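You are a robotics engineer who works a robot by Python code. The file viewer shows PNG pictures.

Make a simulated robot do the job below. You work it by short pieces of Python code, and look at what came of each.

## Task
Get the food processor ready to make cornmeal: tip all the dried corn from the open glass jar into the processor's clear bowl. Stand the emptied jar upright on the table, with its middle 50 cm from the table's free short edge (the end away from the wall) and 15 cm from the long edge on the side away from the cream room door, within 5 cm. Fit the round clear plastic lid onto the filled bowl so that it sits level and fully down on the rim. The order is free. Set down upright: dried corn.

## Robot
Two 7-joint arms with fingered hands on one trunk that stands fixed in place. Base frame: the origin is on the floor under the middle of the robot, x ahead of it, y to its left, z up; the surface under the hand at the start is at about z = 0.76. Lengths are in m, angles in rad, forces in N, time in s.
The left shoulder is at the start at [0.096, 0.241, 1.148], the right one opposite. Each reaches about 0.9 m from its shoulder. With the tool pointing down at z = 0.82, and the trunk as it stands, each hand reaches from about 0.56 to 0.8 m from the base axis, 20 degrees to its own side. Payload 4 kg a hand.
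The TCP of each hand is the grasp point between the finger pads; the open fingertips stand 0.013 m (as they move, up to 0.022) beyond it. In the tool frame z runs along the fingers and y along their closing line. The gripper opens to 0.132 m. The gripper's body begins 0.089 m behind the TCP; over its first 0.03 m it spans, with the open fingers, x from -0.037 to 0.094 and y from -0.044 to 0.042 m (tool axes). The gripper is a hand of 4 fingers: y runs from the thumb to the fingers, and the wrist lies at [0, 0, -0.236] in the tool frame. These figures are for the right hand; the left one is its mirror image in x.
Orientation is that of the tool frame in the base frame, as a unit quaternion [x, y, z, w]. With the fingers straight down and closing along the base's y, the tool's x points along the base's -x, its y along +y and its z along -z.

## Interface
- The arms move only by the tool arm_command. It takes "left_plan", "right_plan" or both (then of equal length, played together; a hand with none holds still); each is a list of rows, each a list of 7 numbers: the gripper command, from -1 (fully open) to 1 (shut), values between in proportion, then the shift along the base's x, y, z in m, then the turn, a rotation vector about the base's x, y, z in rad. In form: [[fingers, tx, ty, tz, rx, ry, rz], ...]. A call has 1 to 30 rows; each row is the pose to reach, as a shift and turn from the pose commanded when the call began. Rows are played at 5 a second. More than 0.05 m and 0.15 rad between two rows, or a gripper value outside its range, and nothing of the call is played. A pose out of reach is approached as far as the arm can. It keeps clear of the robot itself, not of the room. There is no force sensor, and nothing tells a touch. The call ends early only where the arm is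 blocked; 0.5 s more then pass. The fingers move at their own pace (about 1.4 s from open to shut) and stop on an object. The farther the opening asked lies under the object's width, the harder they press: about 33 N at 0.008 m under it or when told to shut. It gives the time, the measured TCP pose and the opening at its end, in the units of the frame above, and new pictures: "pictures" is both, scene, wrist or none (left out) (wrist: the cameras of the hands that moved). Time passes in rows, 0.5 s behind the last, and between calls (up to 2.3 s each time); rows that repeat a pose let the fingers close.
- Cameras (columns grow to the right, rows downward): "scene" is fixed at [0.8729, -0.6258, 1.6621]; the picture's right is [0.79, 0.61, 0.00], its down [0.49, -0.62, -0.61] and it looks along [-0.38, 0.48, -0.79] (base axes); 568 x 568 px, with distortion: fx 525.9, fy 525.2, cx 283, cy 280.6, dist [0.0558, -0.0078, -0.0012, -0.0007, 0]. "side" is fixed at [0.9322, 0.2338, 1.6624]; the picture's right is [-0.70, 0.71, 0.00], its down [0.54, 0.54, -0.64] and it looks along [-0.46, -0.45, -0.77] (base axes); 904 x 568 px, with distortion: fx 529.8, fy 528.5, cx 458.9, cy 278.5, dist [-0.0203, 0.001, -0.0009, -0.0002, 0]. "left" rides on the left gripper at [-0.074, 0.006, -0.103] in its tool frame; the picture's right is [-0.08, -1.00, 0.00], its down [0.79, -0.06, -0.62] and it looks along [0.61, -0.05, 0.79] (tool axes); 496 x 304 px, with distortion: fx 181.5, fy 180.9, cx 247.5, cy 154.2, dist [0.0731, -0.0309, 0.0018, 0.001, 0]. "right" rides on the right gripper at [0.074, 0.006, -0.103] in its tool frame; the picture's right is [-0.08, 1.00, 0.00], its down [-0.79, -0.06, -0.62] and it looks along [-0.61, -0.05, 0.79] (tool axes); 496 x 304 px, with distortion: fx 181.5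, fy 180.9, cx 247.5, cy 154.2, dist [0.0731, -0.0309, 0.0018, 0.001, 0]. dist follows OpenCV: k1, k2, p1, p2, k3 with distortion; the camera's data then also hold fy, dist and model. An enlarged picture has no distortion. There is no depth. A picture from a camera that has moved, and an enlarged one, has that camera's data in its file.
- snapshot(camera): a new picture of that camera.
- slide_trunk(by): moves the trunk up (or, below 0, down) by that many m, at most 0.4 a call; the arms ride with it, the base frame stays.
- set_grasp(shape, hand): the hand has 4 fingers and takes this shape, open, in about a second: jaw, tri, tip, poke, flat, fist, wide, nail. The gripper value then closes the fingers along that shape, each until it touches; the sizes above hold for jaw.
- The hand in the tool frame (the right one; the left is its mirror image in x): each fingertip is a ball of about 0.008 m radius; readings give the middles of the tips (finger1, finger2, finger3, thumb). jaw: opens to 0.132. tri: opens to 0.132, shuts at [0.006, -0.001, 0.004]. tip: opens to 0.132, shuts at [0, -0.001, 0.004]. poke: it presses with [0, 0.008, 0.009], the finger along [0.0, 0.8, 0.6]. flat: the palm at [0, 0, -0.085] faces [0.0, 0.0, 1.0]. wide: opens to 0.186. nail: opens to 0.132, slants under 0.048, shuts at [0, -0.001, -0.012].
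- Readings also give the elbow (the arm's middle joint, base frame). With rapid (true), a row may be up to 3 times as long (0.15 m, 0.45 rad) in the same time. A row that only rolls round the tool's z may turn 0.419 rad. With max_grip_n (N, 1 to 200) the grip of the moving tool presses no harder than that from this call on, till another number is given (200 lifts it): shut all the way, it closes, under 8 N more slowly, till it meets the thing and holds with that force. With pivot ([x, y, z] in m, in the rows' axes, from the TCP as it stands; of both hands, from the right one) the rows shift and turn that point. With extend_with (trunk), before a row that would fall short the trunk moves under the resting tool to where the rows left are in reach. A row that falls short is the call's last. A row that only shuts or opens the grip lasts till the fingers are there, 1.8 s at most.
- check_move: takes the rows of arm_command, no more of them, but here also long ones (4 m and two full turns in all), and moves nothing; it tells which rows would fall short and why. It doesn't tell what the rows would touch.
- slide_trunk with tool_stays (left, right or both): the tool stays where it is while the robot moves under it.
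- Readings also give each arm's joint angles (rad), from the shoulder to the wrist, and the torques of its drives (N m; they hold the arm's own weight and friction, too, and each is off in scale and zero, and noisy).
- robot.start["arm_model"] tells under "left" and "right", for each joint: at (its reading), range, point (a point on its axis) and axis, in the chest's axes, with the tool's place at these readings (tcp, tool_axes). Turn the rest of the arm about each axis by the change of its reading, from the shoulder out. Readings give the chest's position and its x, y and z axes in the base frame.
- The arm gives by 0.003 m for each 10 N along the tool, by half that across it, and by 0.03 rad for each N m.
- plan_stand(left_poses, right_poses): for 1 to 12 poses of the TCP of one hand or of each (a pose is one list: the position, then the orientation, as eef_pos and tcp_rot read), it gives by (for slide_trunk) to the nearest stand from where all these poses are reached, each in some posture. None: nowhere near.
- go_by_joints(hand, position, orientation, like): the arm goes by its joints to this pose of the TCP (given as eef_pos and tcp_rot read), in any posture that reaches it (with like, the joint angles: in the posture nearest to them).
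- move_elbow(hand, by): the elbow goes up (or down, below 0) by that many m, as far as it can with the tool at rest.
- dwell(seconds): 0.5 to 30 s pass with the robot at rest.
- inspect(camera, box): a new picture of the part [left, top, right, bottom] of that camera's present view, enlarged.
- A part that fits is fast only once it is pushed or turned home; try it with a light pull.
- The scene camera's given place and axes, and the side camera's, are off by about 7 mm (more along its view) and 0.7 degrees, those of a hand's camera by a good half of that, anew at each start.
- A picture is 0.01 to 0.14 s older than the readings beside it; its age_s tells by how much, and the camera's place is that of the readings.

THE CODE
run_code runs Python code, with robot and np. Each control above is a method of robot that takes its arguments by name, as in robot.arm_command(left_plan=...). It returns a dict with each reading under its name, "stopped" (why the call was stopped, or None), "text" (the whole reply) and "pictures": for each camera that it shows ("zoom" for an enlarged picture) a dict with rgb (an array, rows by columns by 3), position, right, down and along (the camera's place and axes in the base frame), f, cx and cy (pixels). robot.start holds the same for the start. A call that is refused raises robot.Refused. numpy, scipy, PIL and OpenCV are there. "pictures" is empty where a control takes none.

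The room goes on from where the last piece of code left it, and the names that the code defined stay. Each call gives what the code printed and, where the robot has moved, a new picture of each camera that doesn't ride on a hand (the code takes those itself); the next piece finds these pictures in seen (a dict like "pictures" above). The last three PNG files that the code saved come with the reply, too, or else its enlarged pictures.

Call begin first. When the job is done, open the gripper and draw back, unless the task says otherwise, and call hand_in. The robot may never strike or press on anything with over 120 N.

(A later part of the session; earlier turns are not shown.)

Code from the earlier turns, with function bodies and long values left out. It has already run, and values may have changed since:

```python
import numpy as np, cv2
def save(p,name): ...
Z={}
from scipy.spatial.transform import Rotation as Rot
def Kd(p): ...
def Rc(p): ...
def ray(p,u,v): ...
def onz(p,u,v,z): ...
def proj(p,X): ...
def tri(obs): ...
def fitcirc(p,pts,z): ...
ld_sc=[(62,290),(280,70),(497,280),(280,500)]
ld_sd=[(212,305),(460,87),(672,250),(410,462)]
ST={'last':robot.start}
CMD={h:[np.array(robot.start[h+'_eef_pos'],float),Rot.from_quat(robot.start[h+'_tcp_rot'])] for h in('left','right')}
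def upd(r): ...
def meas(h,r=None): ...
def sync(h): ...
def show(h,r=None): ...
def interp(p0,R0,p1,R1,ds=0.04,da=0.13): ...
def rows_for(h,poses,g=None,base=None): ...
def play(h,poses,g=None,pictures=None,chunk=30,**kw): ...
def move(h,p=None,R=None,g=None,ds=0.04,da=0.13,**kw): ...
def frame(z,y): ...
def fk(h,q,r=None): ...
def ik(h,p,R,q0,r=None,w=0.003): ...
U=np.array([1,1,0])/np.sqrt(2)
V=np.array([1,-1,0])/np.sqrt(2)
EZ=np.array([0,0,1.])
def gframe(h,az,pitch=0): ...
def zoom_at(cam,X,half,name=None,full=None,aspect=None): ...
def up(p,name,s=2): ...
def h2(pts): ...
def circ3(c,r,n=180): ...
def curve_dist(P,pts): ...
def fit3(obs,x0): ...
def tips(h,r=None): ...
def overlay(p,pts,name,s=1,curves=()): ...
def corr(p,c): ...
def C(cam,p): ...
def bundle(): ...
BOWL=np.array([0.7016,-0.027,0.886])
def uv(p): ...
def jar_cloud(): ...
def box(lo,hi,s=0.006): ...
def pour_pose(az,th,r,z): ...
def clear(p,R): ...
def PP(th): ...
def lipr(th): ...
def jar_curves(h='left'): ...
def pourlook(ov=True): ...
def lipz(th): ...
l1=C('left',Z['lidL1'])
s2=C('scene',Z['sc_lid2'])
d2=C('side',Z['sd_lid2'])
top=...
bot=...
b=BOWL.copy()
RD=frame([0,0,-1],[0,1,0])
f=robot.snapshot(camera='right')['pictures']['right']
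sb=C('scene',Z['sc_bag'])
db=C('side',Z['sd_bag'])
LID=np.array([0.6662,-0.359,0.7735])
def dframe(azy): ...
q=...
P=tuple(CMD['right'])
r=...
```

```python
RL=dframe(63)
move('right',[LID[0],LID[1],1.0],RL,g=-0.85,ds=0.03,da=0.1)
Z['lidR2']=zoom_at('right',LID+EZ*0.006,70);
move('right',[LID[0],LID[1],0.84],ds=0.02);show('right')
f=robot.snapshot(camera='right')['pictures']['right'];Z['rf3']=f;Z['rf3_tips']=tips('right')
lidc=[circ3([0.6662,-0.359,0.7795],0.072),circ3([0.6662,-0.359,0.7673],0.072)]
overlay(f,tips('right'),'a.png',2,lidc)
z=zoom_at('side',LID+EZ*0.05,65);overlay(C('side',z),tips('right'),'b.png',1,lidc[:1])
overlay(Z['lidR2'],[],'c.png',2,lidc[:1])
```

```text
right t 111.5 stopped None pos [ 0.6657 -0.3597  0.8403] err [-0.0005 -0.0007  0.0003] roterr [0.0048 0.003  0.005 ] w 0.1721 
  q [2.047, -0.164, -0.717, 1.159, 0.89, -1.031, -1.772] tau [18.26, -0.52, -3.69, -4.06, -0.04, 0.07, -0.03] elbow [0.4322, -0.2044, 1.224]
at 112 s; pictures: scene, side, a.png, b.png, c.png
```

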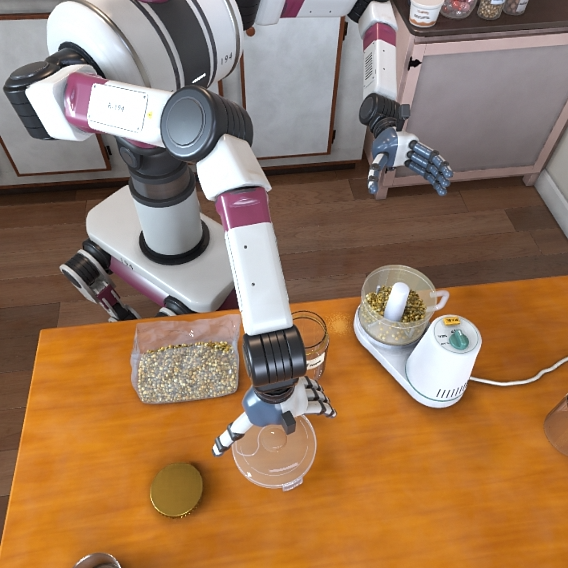

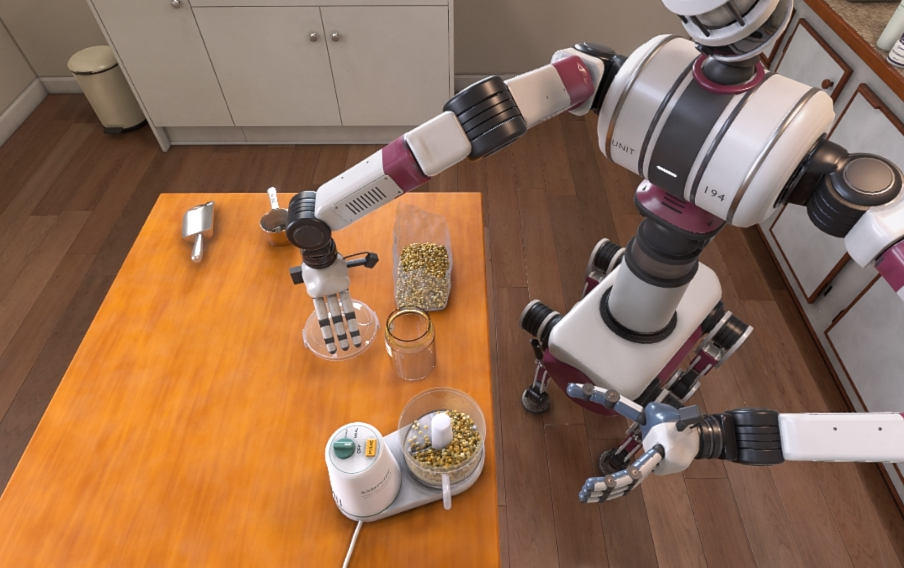

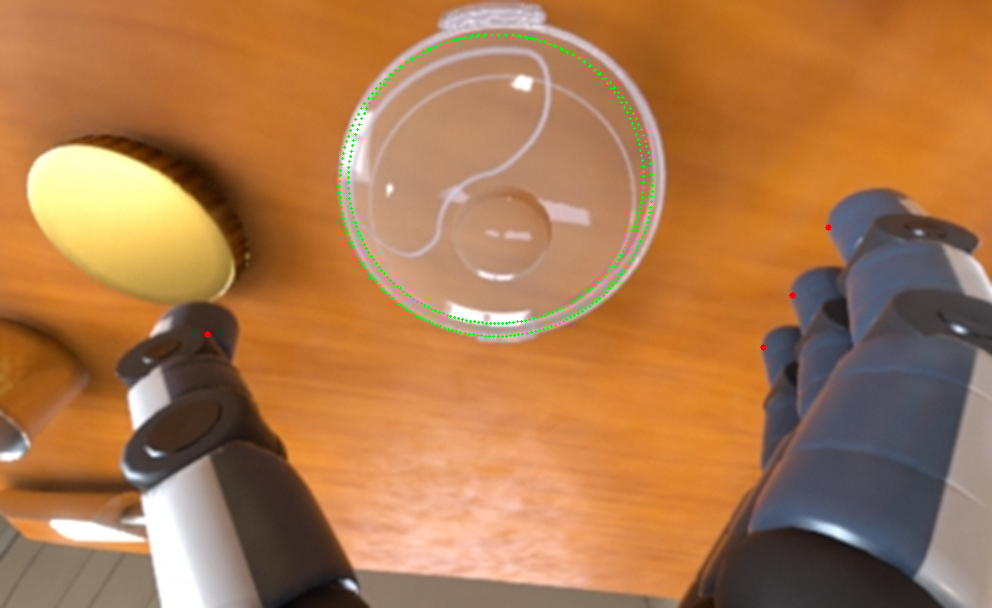

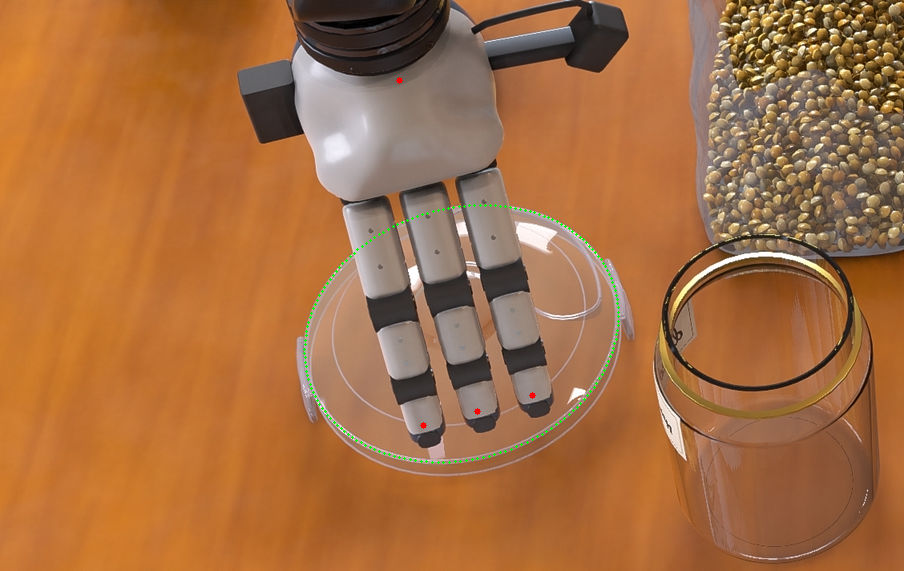

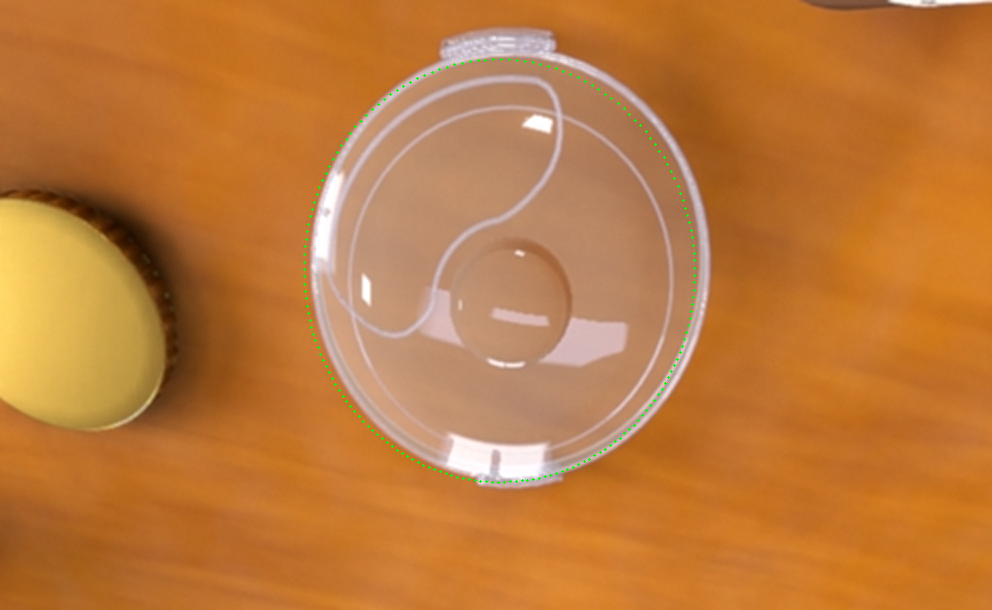

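```python
move('right',[LID[0],LID[1],0.795],ds=0.012)
move('right',[LID[0],LID[1],0.7755],ds=0.005);show('right');print(tips('right'))
f=robot.snapshot(camera='right')['pictures']['right'];overlay(f,[],'a.png',2)
z=zoom_at('side',LID+EZ*0.04,65);overlay(C('side',z),tips('right'),'b.png',1,lidc[:1])
z=zoom_at('scene',LID+EZ*0.02,75);overlay(C('scene',z),tips('right'),'c.png',1,lidc[:1])
```

```text
right t 114.1 stopped None pos [ 0.6667 -0.3598  0.7745] err [ 0.0005 -0.0008 -0.001 ] roterr [0.0024 0.0015 0.005 ] w 0.1721 
  q [1.925, -0.119, -0.672, 1.073, 0.89, -0.949, -1.749] tau [18.73, -0.54, -3.67, -4.21, -0.07, 0.02, -0.03] elbow [0.4377, -0.2193, 1.1824]
[[ 0.6881 -0.2655  0.7818]
 [ 0.7089 -0.2758  0.7814]
 [ 0.7291 -0.2862  0.7812]
 [ 0.6236 -0.4451  0.7841]]
at 114 s; pictures: scene, side, a.png, b.png, c.png
```

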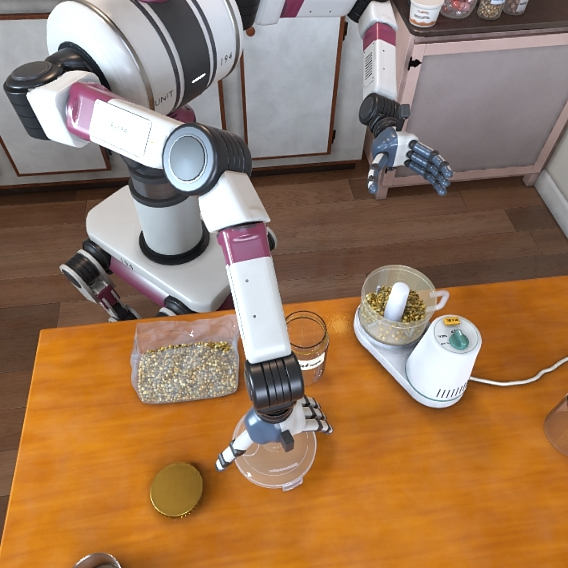

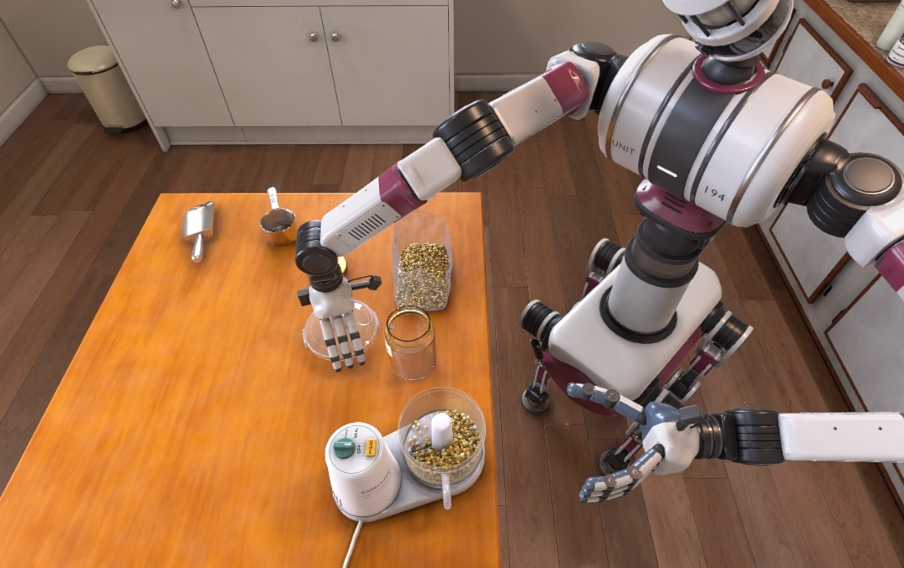

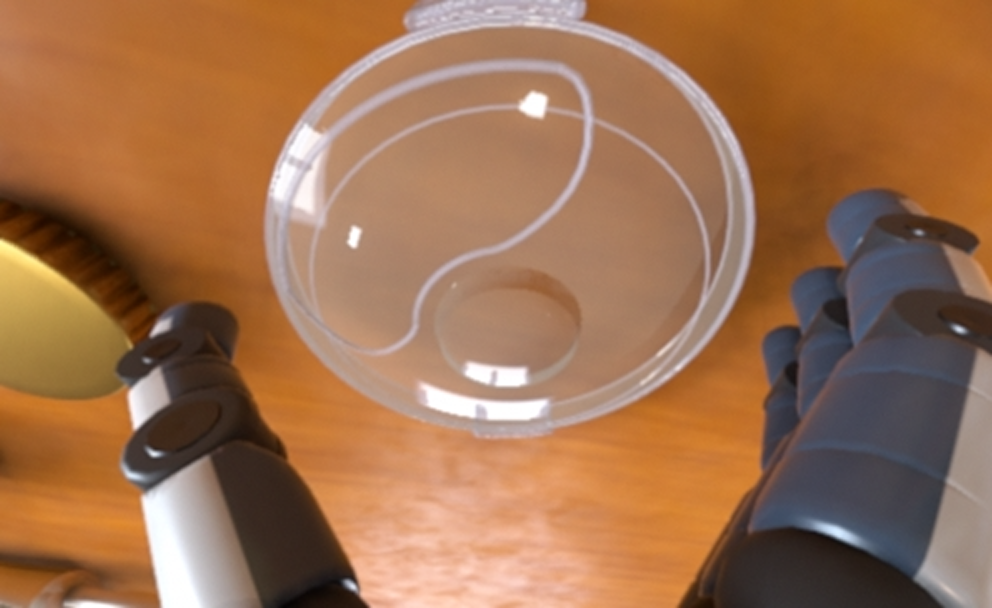

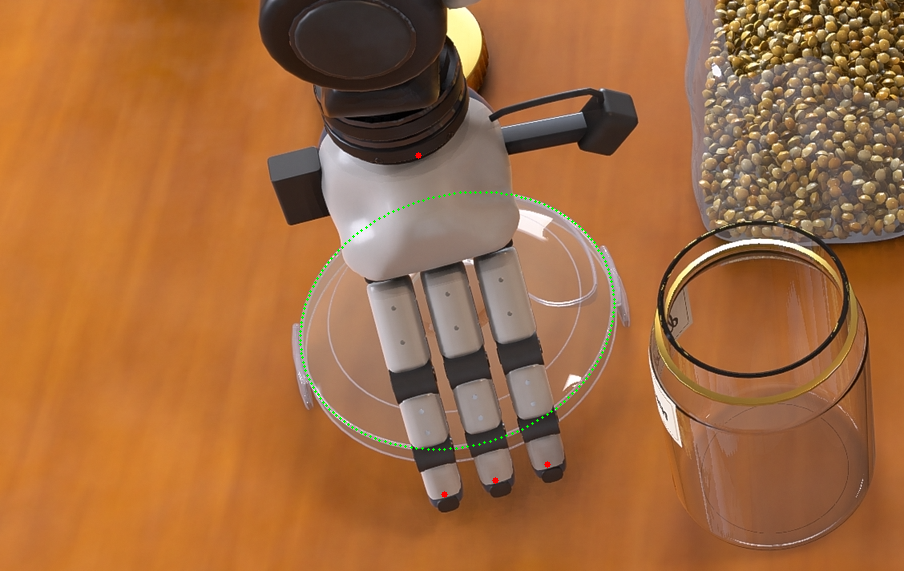

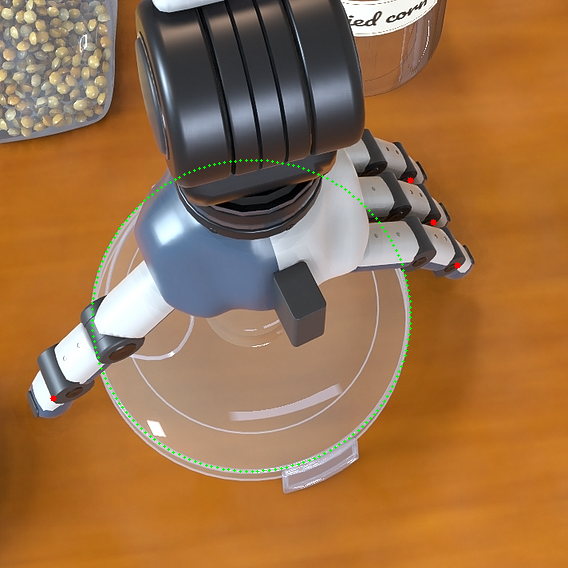

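```python
P=tuple(CMD['right'])
play('right',[P]*2,g=-0.68,max_grip_n=12);print(ST['last']['right_gripper_width'],tips('right'))
play('right',[P]*3,g=0.0);show('right');print(ST['last']['right_fingertips'],tips('right'))
f=robot.snapshot(camera='right')['pictures']['right'];overlay(f,[],'a.png',2);Z['rg0']=f
z=zoom_at('side',LID+EZ*0.02,50);overlay(C('side',z),tips('right'),'b.png',1,lidc[:1])
z=zoom_at('scene',LID+EZ*0.02,70);overlay(C('scene',z),tips('right'),'c.png',1,lidc[:1])
```

```text
0.1541 [[ 0.6852 -0.2727  0.7773]
 [ 0.7063 -0.282   0.7767]
 [ 0.726  -0.2934  0.7761]
 [ 0.6263 -0.4392  0.7778]]
right t 117.4 stopped None pos [ 0.6661 -0.3616  0.7757] err [-0.0001 -0.0026  0.0002] roterr [0.0005 0.0019 0.005 ] w 0.1388 
  q [1.925, -0.12, -0.674, 1.075, 0.89, -0.949, -1.749] tau [18.05, -0.35, -3.01, -3.69, -0.13, -0.11, -0.08] elbow [0.4393, -0.2185, 1.1818]
[[0.0225, 0.0749, 0.0042], [-0.0001, 0.0783, 0.0022], [-0.0226, 0.0759, 0.0043], [-0.0003, -0.0796, 0.0006]] [[ 0.6797 -0.2846  0.7715]
 [ 0.7014 -0.2917  0.7735]
 [ 0.7204 -0.304   0.7713]
 [ 0.6306 -0.4328  0.7751]]
at 117 s; pictures: scene, side, a.png, b.png, c.png
```

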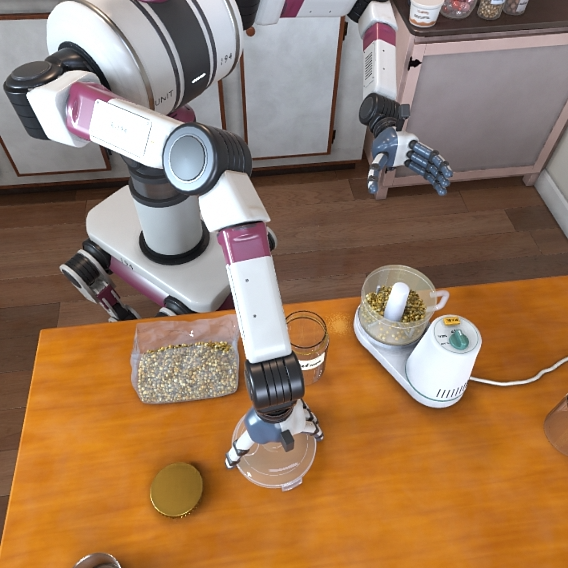

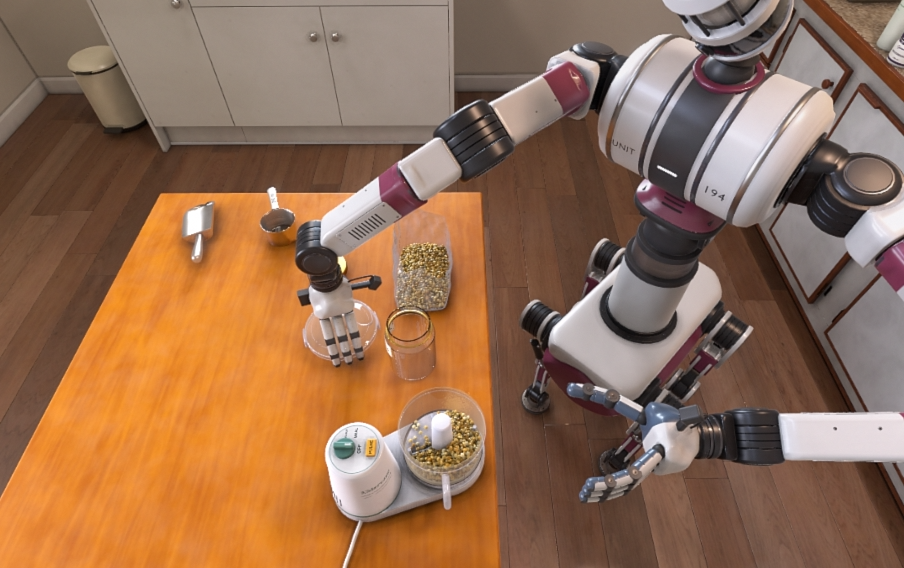

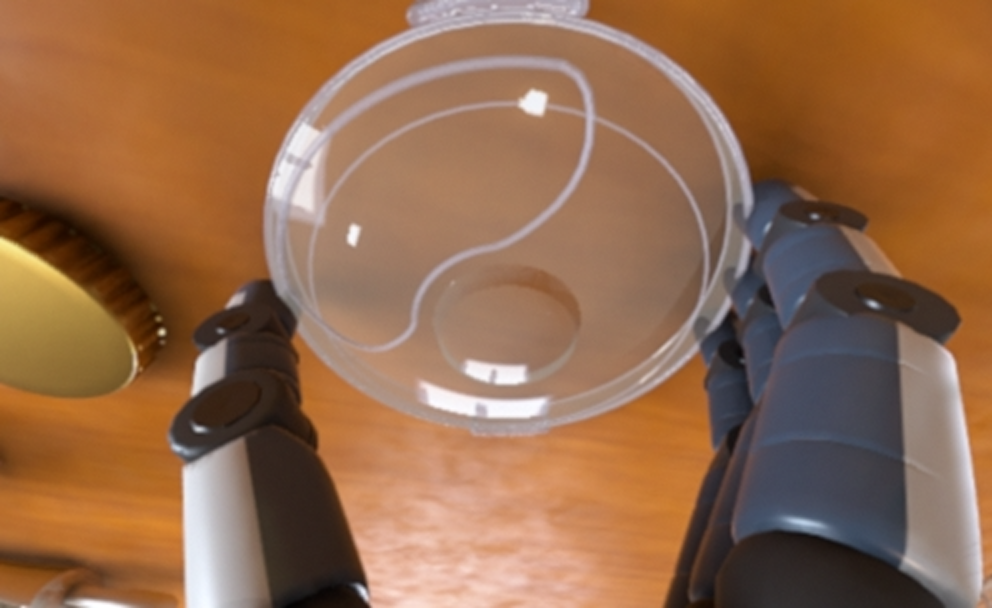

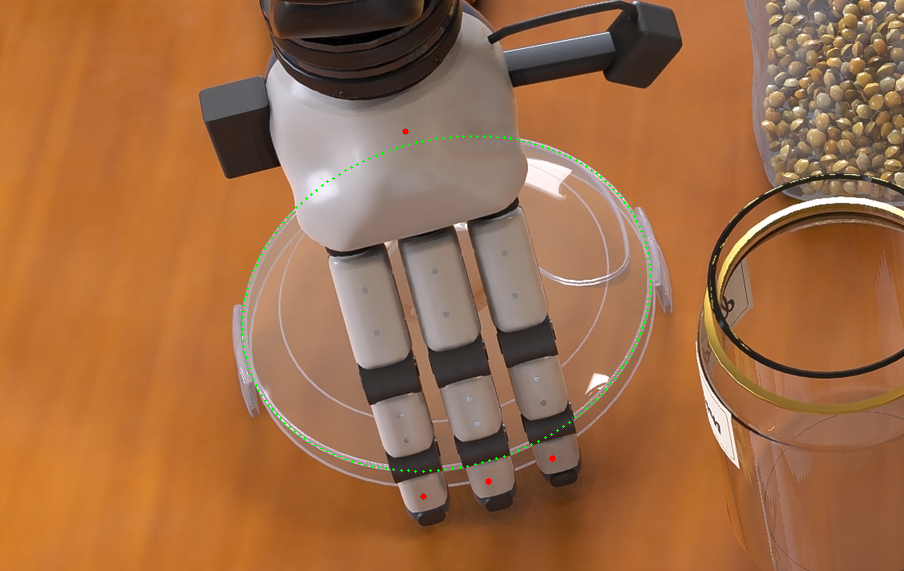

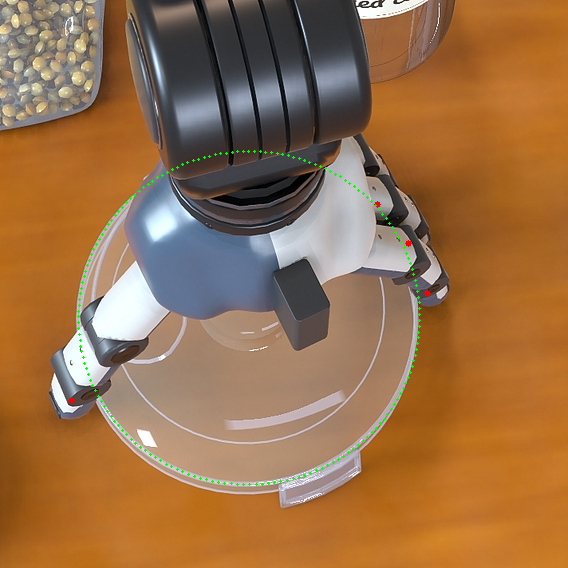

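```python
LG=meas('right')
move('right',CMD['right'][0]+EZ*0.03,ds=0.005,max_grip_n=15);show('right');print(ST['last']['right_fingertips'])
f=robot.snapshot(camera='right')['pictures']['right'];overlay(f,[],'a.png',2);Z['rg1']=f
dz=meas('right')[0]-LG[0]
z=zoom_at('side',LID+EZ*0.05,50);overlay(C('side',z),[],'b.png',1,[lidc[0]+dz])
z=zoom_at('scene',LID+EZ*0.05,70);overlay(C('scene',z),[],'c.png',1,[lidc[0]+dz])
```

```text
right t 119.3 stopped None pos [ 0.6654 -0.3605  0.8043] err [-0.0008 -0.0015 -0.0012] roterr [0.0024 0.0015 0.005 ] w 0.1372 
  q [1.974, -0.143, -0.703, 1.114, 0.904, -0.99, -1.765] tau [18.93, -0.2, -4.06, -4.59, -0.05, -0.09, 0.03] elbow [0.4357, -0.2108, 1.1982]
[[0.0225, 0.0749, 0.0042], [0.0001, 0.0794, 0.0028], [-0.0226, 0.0759, 0.0043], [0.0004, -0.0786, 0.0005]]
at 119 s; pictures: scene, side, a.png, b.png, c.png
```

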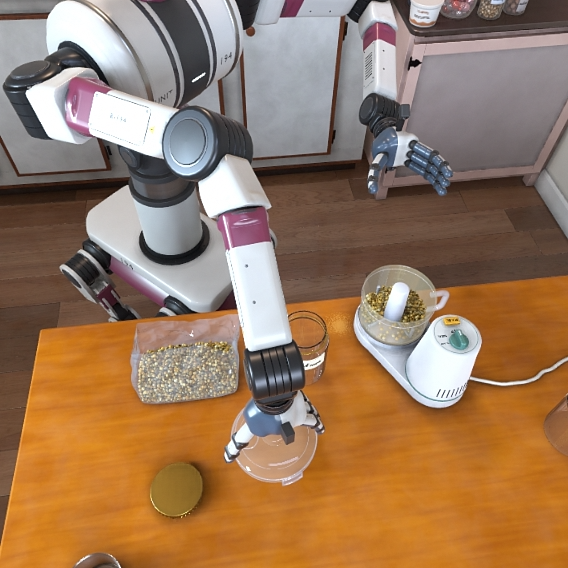

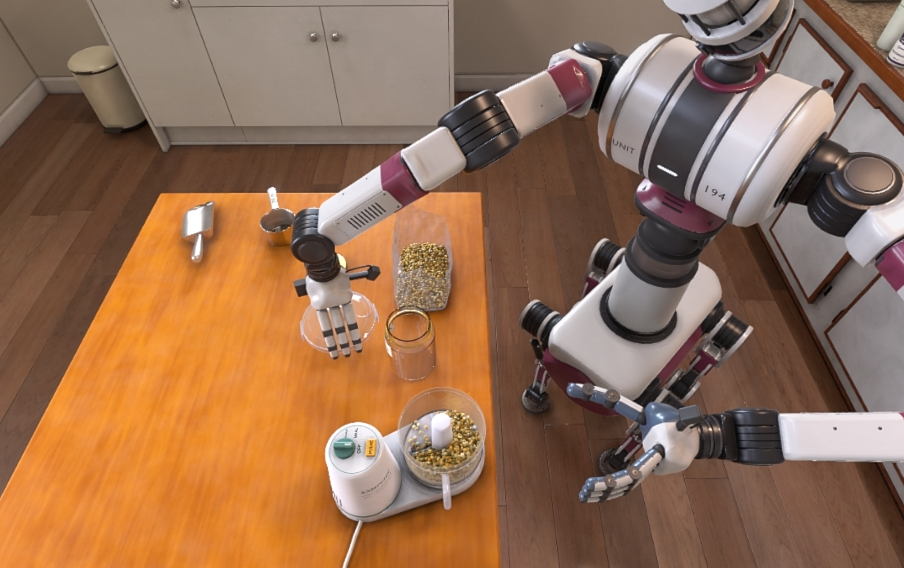

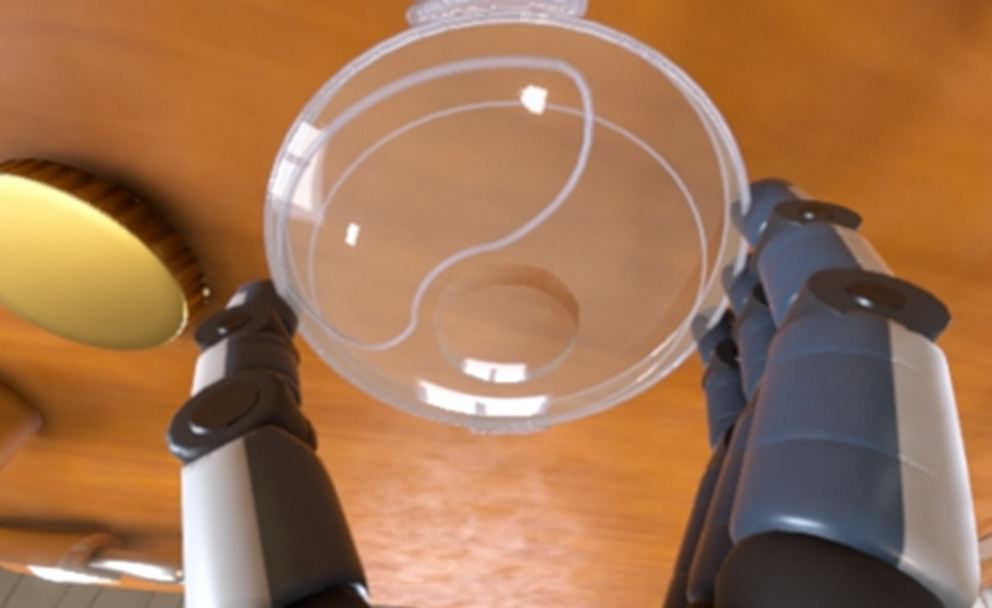

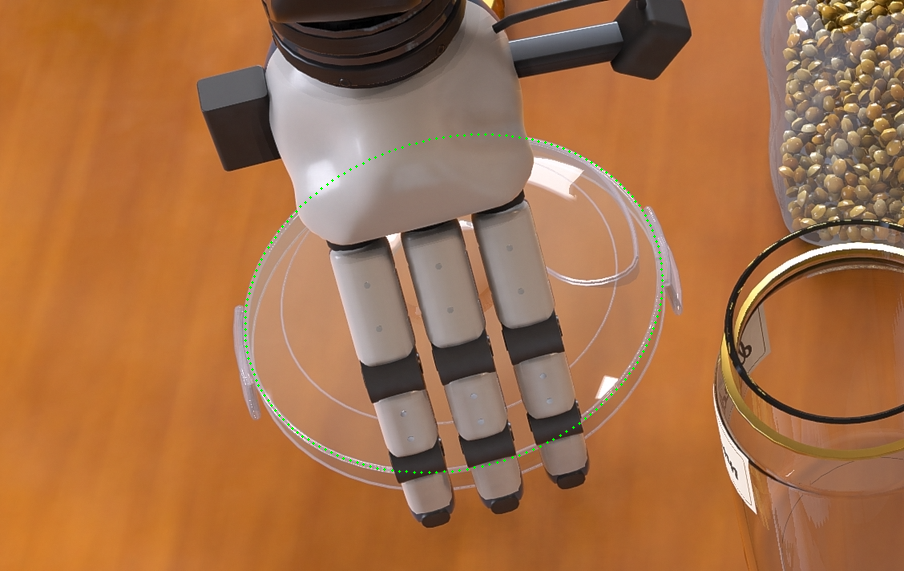

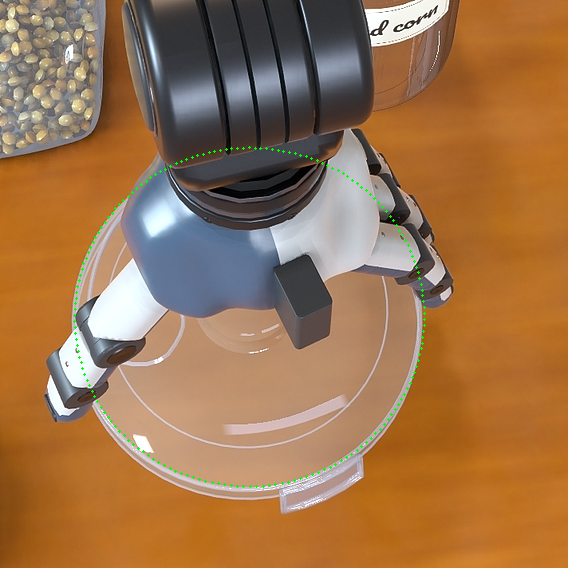

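```python
RB=dframe(102)
move('right',[LID[0],LID[1],0.99],ds=0.025)
tg=np.array([BOWL[0],BOWL[1],0.99])
print(robot.check_move(right_plan=rows_for('right',interp(*CMD['right'],tg,RB,0.025,0.08)+[(np.array([BOWL[0],BOWL[1],z]),RB) for z in(0.96,0.93,0.9,0.87)]))['text'])
move('right',tg,RB,ds=0.025,da=0.08);show('right')
move('right',[BOWL[0],BOWL[1],0.945],ds=0.012);show('right')
f=robot.snapshot(camera='right')['pictures']['right'];overlay(f,[],'a.png',2);Z['rg2']=f
z=zoom_at('side',BOWL+EZ*0.02,70);overlay(C('side',z),[],'b.png',1,[circ3(BOWL,0.068,90)])
up(robot.snapshot(camera='left')['pictures']['left'],'c.png')
```

```text
every row is in reach
right fingertips at the last pose, as now bent (base frame): [[0.663, 0.041, 0.866], [0.685, 0.05, 0.867], [0.708, 0.052, 0.866], [0.718, -0.105, 0.869]]
right t 125.9 stopped None pos [ 0.7012 -0.027   0.9891] err [-0.0004  0.     -0.0009] roterr [-0.002  -0.0002 -0.0031] w 0.1359 
  q [2.161, -0.197, 0.522, 0.625, -0.41, -1.396, -1.309] tau [20.06, 2.6, 2.26, -6.43, 0.02, 0.08, 0.02] elbow [0.4141, -0.1566, 1.2519]
right t 127.2 stopped None pos [ 0.7002 -0.0268  0.9444] err [-0.0014  0.0002 -0.0006] roterr [-0.0018 -0.0022 -0.0031] w 0.1359 
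  q [2.117, -0.192, 0.503, 0.688, -0.419, -1.297, -1.293] tau [19.11, 1.31, 2.25, -6.59, -0.03, -0.01, -0.07] elbow [0.4188, -0.1598, 1.2401]
at 127 s; pictures: scene, side, a.png, b.png, c.png
```

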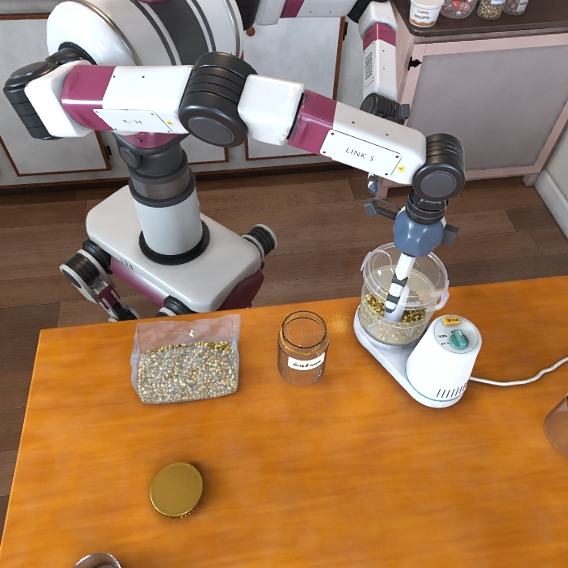

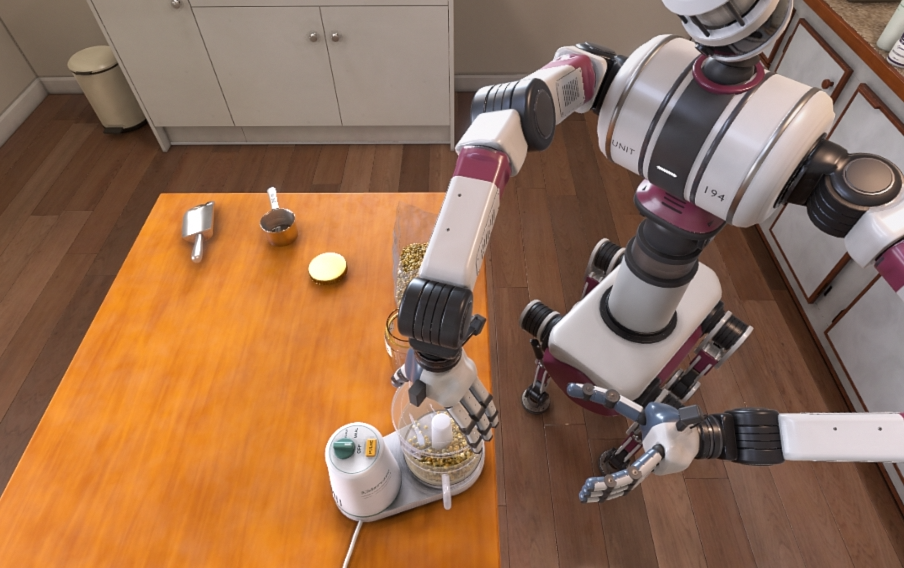

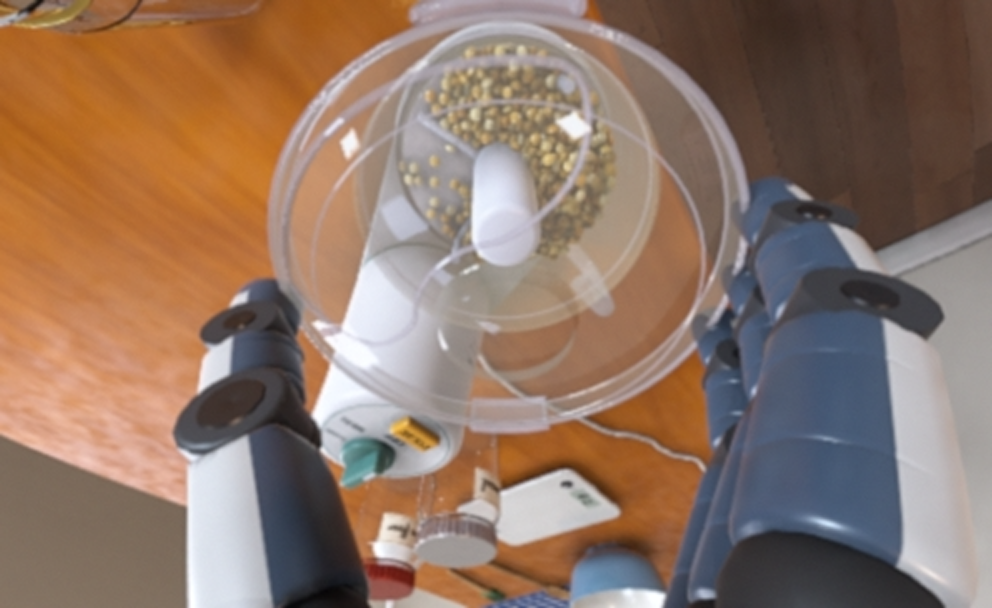

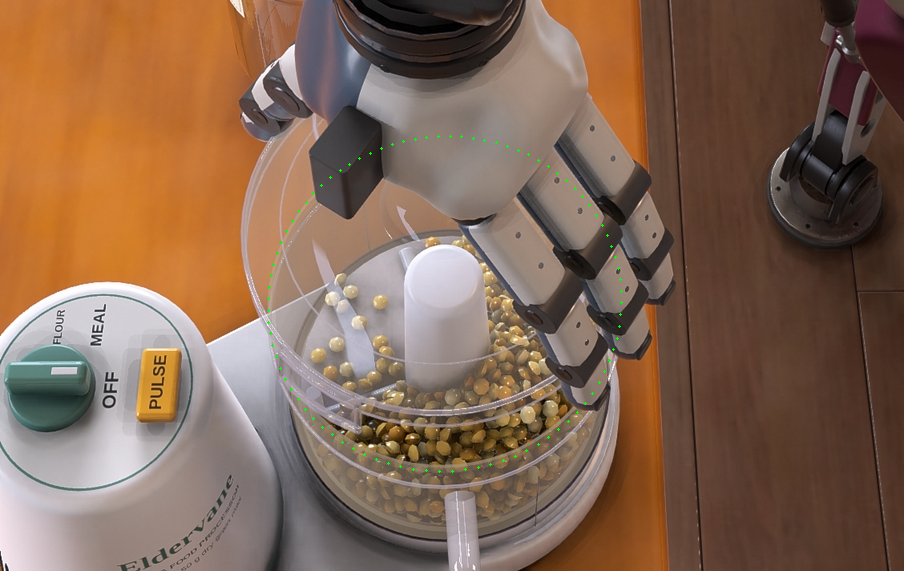

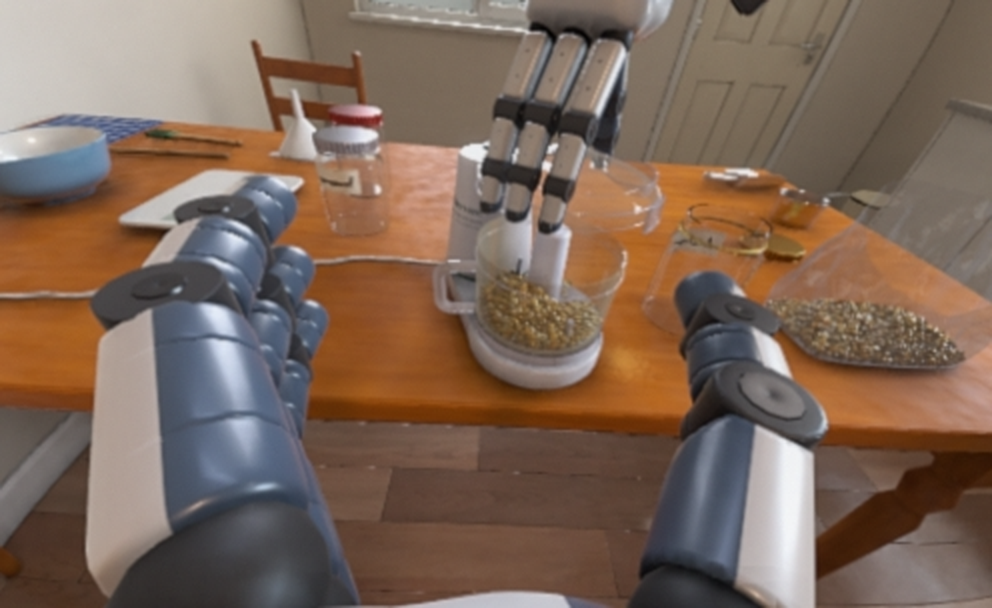

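```python
def camview(az,dist,z,pitch=-20,at=BOWL):
    R,zd,l=gframe('left',az,pitch);cam=np.array([at[0],at[1],z])-zd*dist
    return cam-R.apply([-0.074,0.006,-0.103]),R
p,R=camview(-45,0.27,0.893);print(p)
print(robot.check_move(left_plan=rows_for('left',interp(*CMD['left'],p,R,0.03,0.1)))['text'])
move('left',p,R,ds=0.03,da=0.1);show('left')
move('right',[BOWL[0],BOWL[1],0.912],ds=0.008);show('right')
def lidlook(tag):
    Z[tag+'L']=zoom_at('left',BOWL+EZ*0.005,42);up(Z[tag+'L'],'a.png')
    Z[tag+'sc']=zoom_at('scene',BOWL+EZ*0.005,55);up(Z[tag+'sc'],'b.png')
    Z[tag+'R']=robot.inspect(camera='right',box=[115,0,395,220])['pictures']['zoom'];up(Z[tag+'R'],'c.png')
    Z[tag+'sd']=zoom_at('side',BOWL+EZ*0.005,55);Z[tag+'pose']=meas('right')
lidlook('h1')
```

```text
[0.5928 0.0733 0.8587]
every row is in reach
left fingertips at the last pose, as now bent (base frame): [[0.641, 0.126, 0.882], [0.647, 0.12, 0.86], [0.652, 0.115, 0.839], [0.544, 0.019, 0.86]]
left t 128.8 stopped None pos [0.5894 0.0723 0.8577] err [-0.0034 -0.001  -0.001 ] roterr [-0.0018 -0.0024  0.0042] w 0.1263 
  q [1.061, 0.728, 1.36, 1.607, -1.81, 1.002, 1.22] tau [12.01, 5.26, 6.76, 5.03, -0.23, 1.27, -0.17] elbow [0.3051, 0.4495, 0.9679]
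right t 130.1 stopped None pos [ 0.7016 -0.0271  0.9101] err [ 0.     -0.0001 -0.0019] roterr [-0.0018 -0.0022 -0.0031] w 0.1359 
  q [2.053, -0.199, 0.485, 0.681, -0.429, -1.244, -1.292] tau [19.58, 1.16, 2.38, -6.41, -0.03, -0.04, -0.09] elbow [0.4194, -0.1612, 1.2232]
at 130 s; pictures: scene, side, a.png, b.png, c.png
```

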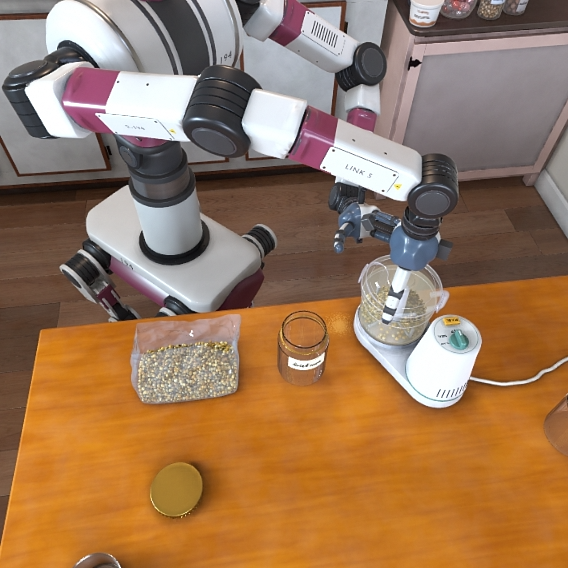

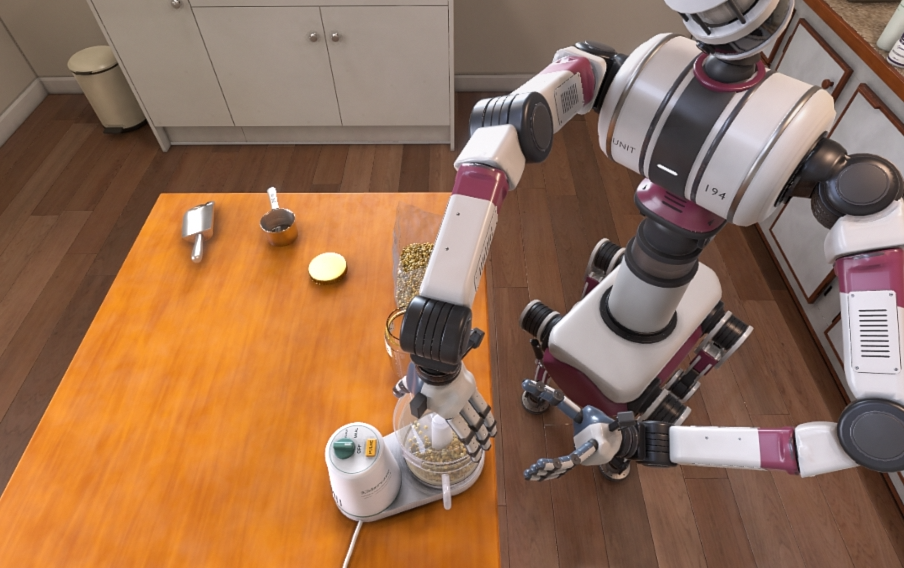

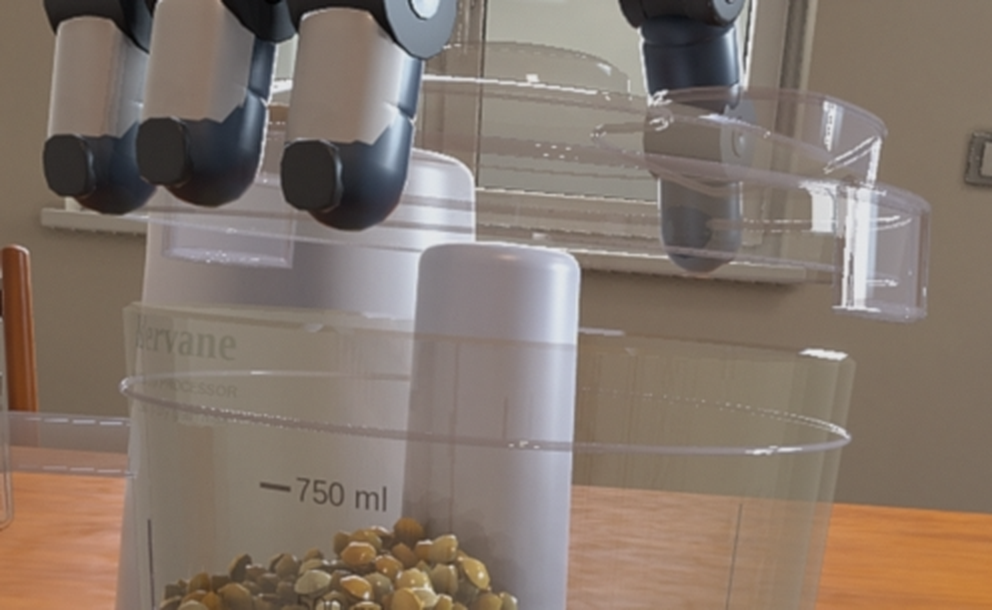

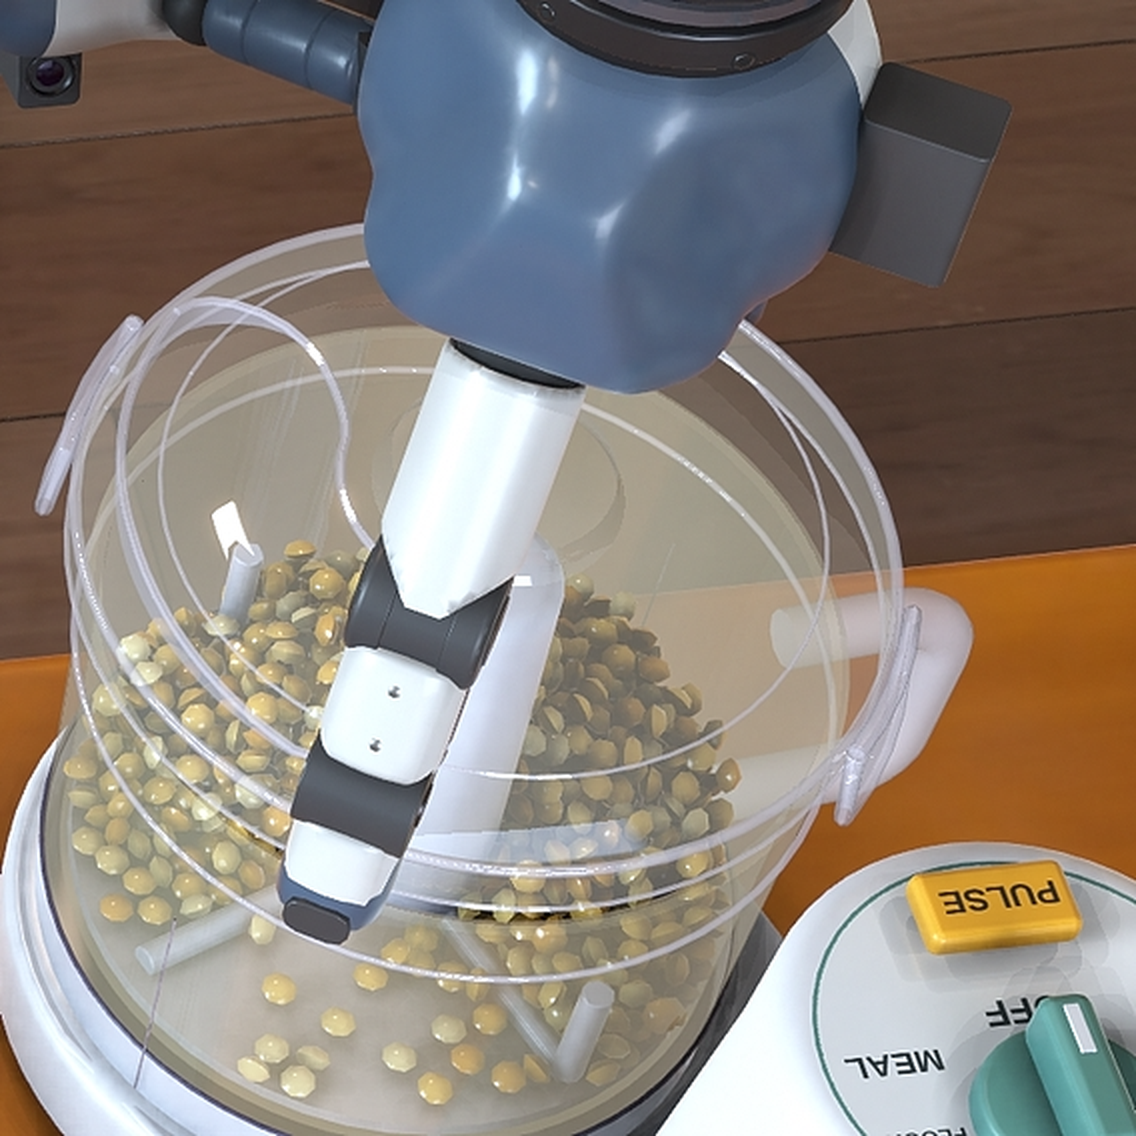

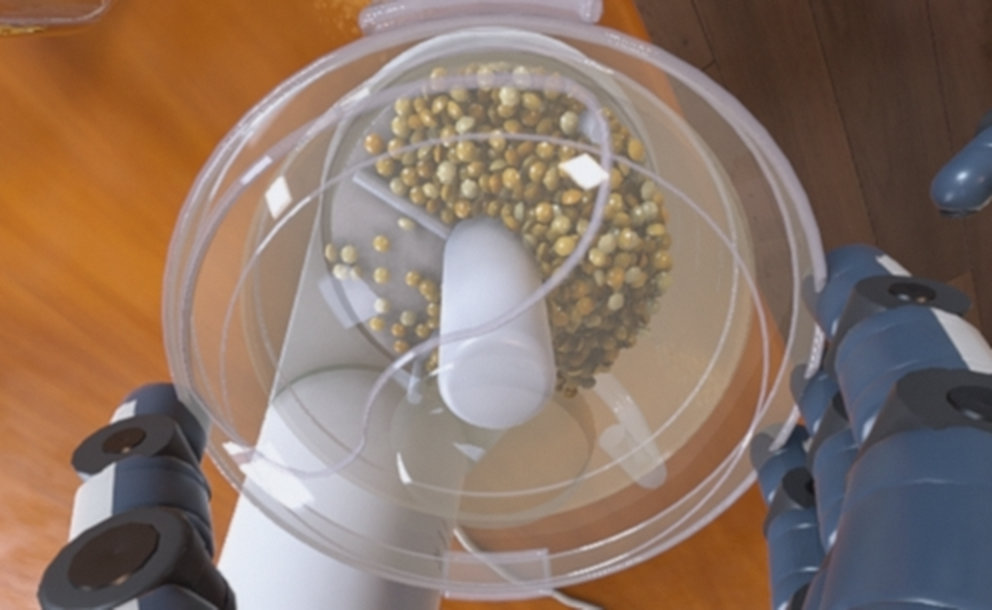

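```python
from scipy import ndimage as ndi
def circT(c,r,tx=0,ty=0,n=180,dz=0):
    P=circ3([0,0,dz],r,n);return Rot.from_rotvec([tx,ty,0]).apply(P)+np.array(c[:3])
# inner ring geometry from the lid on the table
inn=[(s2,[(87,270),(280,80),(470,260),(280,456),(130,385),(420,135)]),(d2,[(232,285),(370,394),(558,240),(500,355),(270,365),(280,185)]),(l1,h2([(202,265),(300,347),(450,396),(848,345)]))]
xi,e=fit3(inn,[0.666,-0.359,0.785,0.058]);print('inner',xi,e)
h1sc=C('scene',Z['h1sc'])
br=h2([(390,371),(250,397),(600,422),(700,473),(800,585),(500,980),(620,967),(750,897),(250,932),(130,828)])
li=h2([(162,440),(200,352),(300,280),(828,560),(800,445),(750,712),(560,777),(250,675)])
zl=Z['h1pose'][0][2]+xi[2]-LG[0][2];print('lid inner z',zl)
print('sc bowl',fitcirc(h1sc,br,0.8712),'lid',fitcirc(h1sc,li,zl))
cur=[circ3([0.7016,-0.0267,0.8712],0.0688,90),circ3([*Z['h1pose'][0][:2],zl],xi[3],90)]
overlay(C('side',Z['h1sd']),[],'a.png',1,[]);
cur2=[circ3([0.7016,-0.0267,0.8712],0.0688,90),circ3([0.7016,-0.0267,0.8849],0.068,90)]+[circ3([*Z['h1pose'][0][:2],Z['h1pose'][0][2]+d],0.072,90) for d in(0.0038,-0.0084)]
overlay(C('left',Z['h1L']),[],'b.png',2,cur2)
overlay(h1sc,[],'c.png',2,cur)
```

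```text
inner [ 0.6662 -0.3591  0.786   0.0578] 1.685345461394174
lid inner z 0.920390753308611
sc bowl (array([ 0.7003, -0.0291,  0.0692]), np.float64(0.00186935011116518)) lid (array([ 0.7006, -0.0311,  0.0579]), np.float64(0.000885507589106084))
at 130 s; pictures: a.png, b.png, c.png
```

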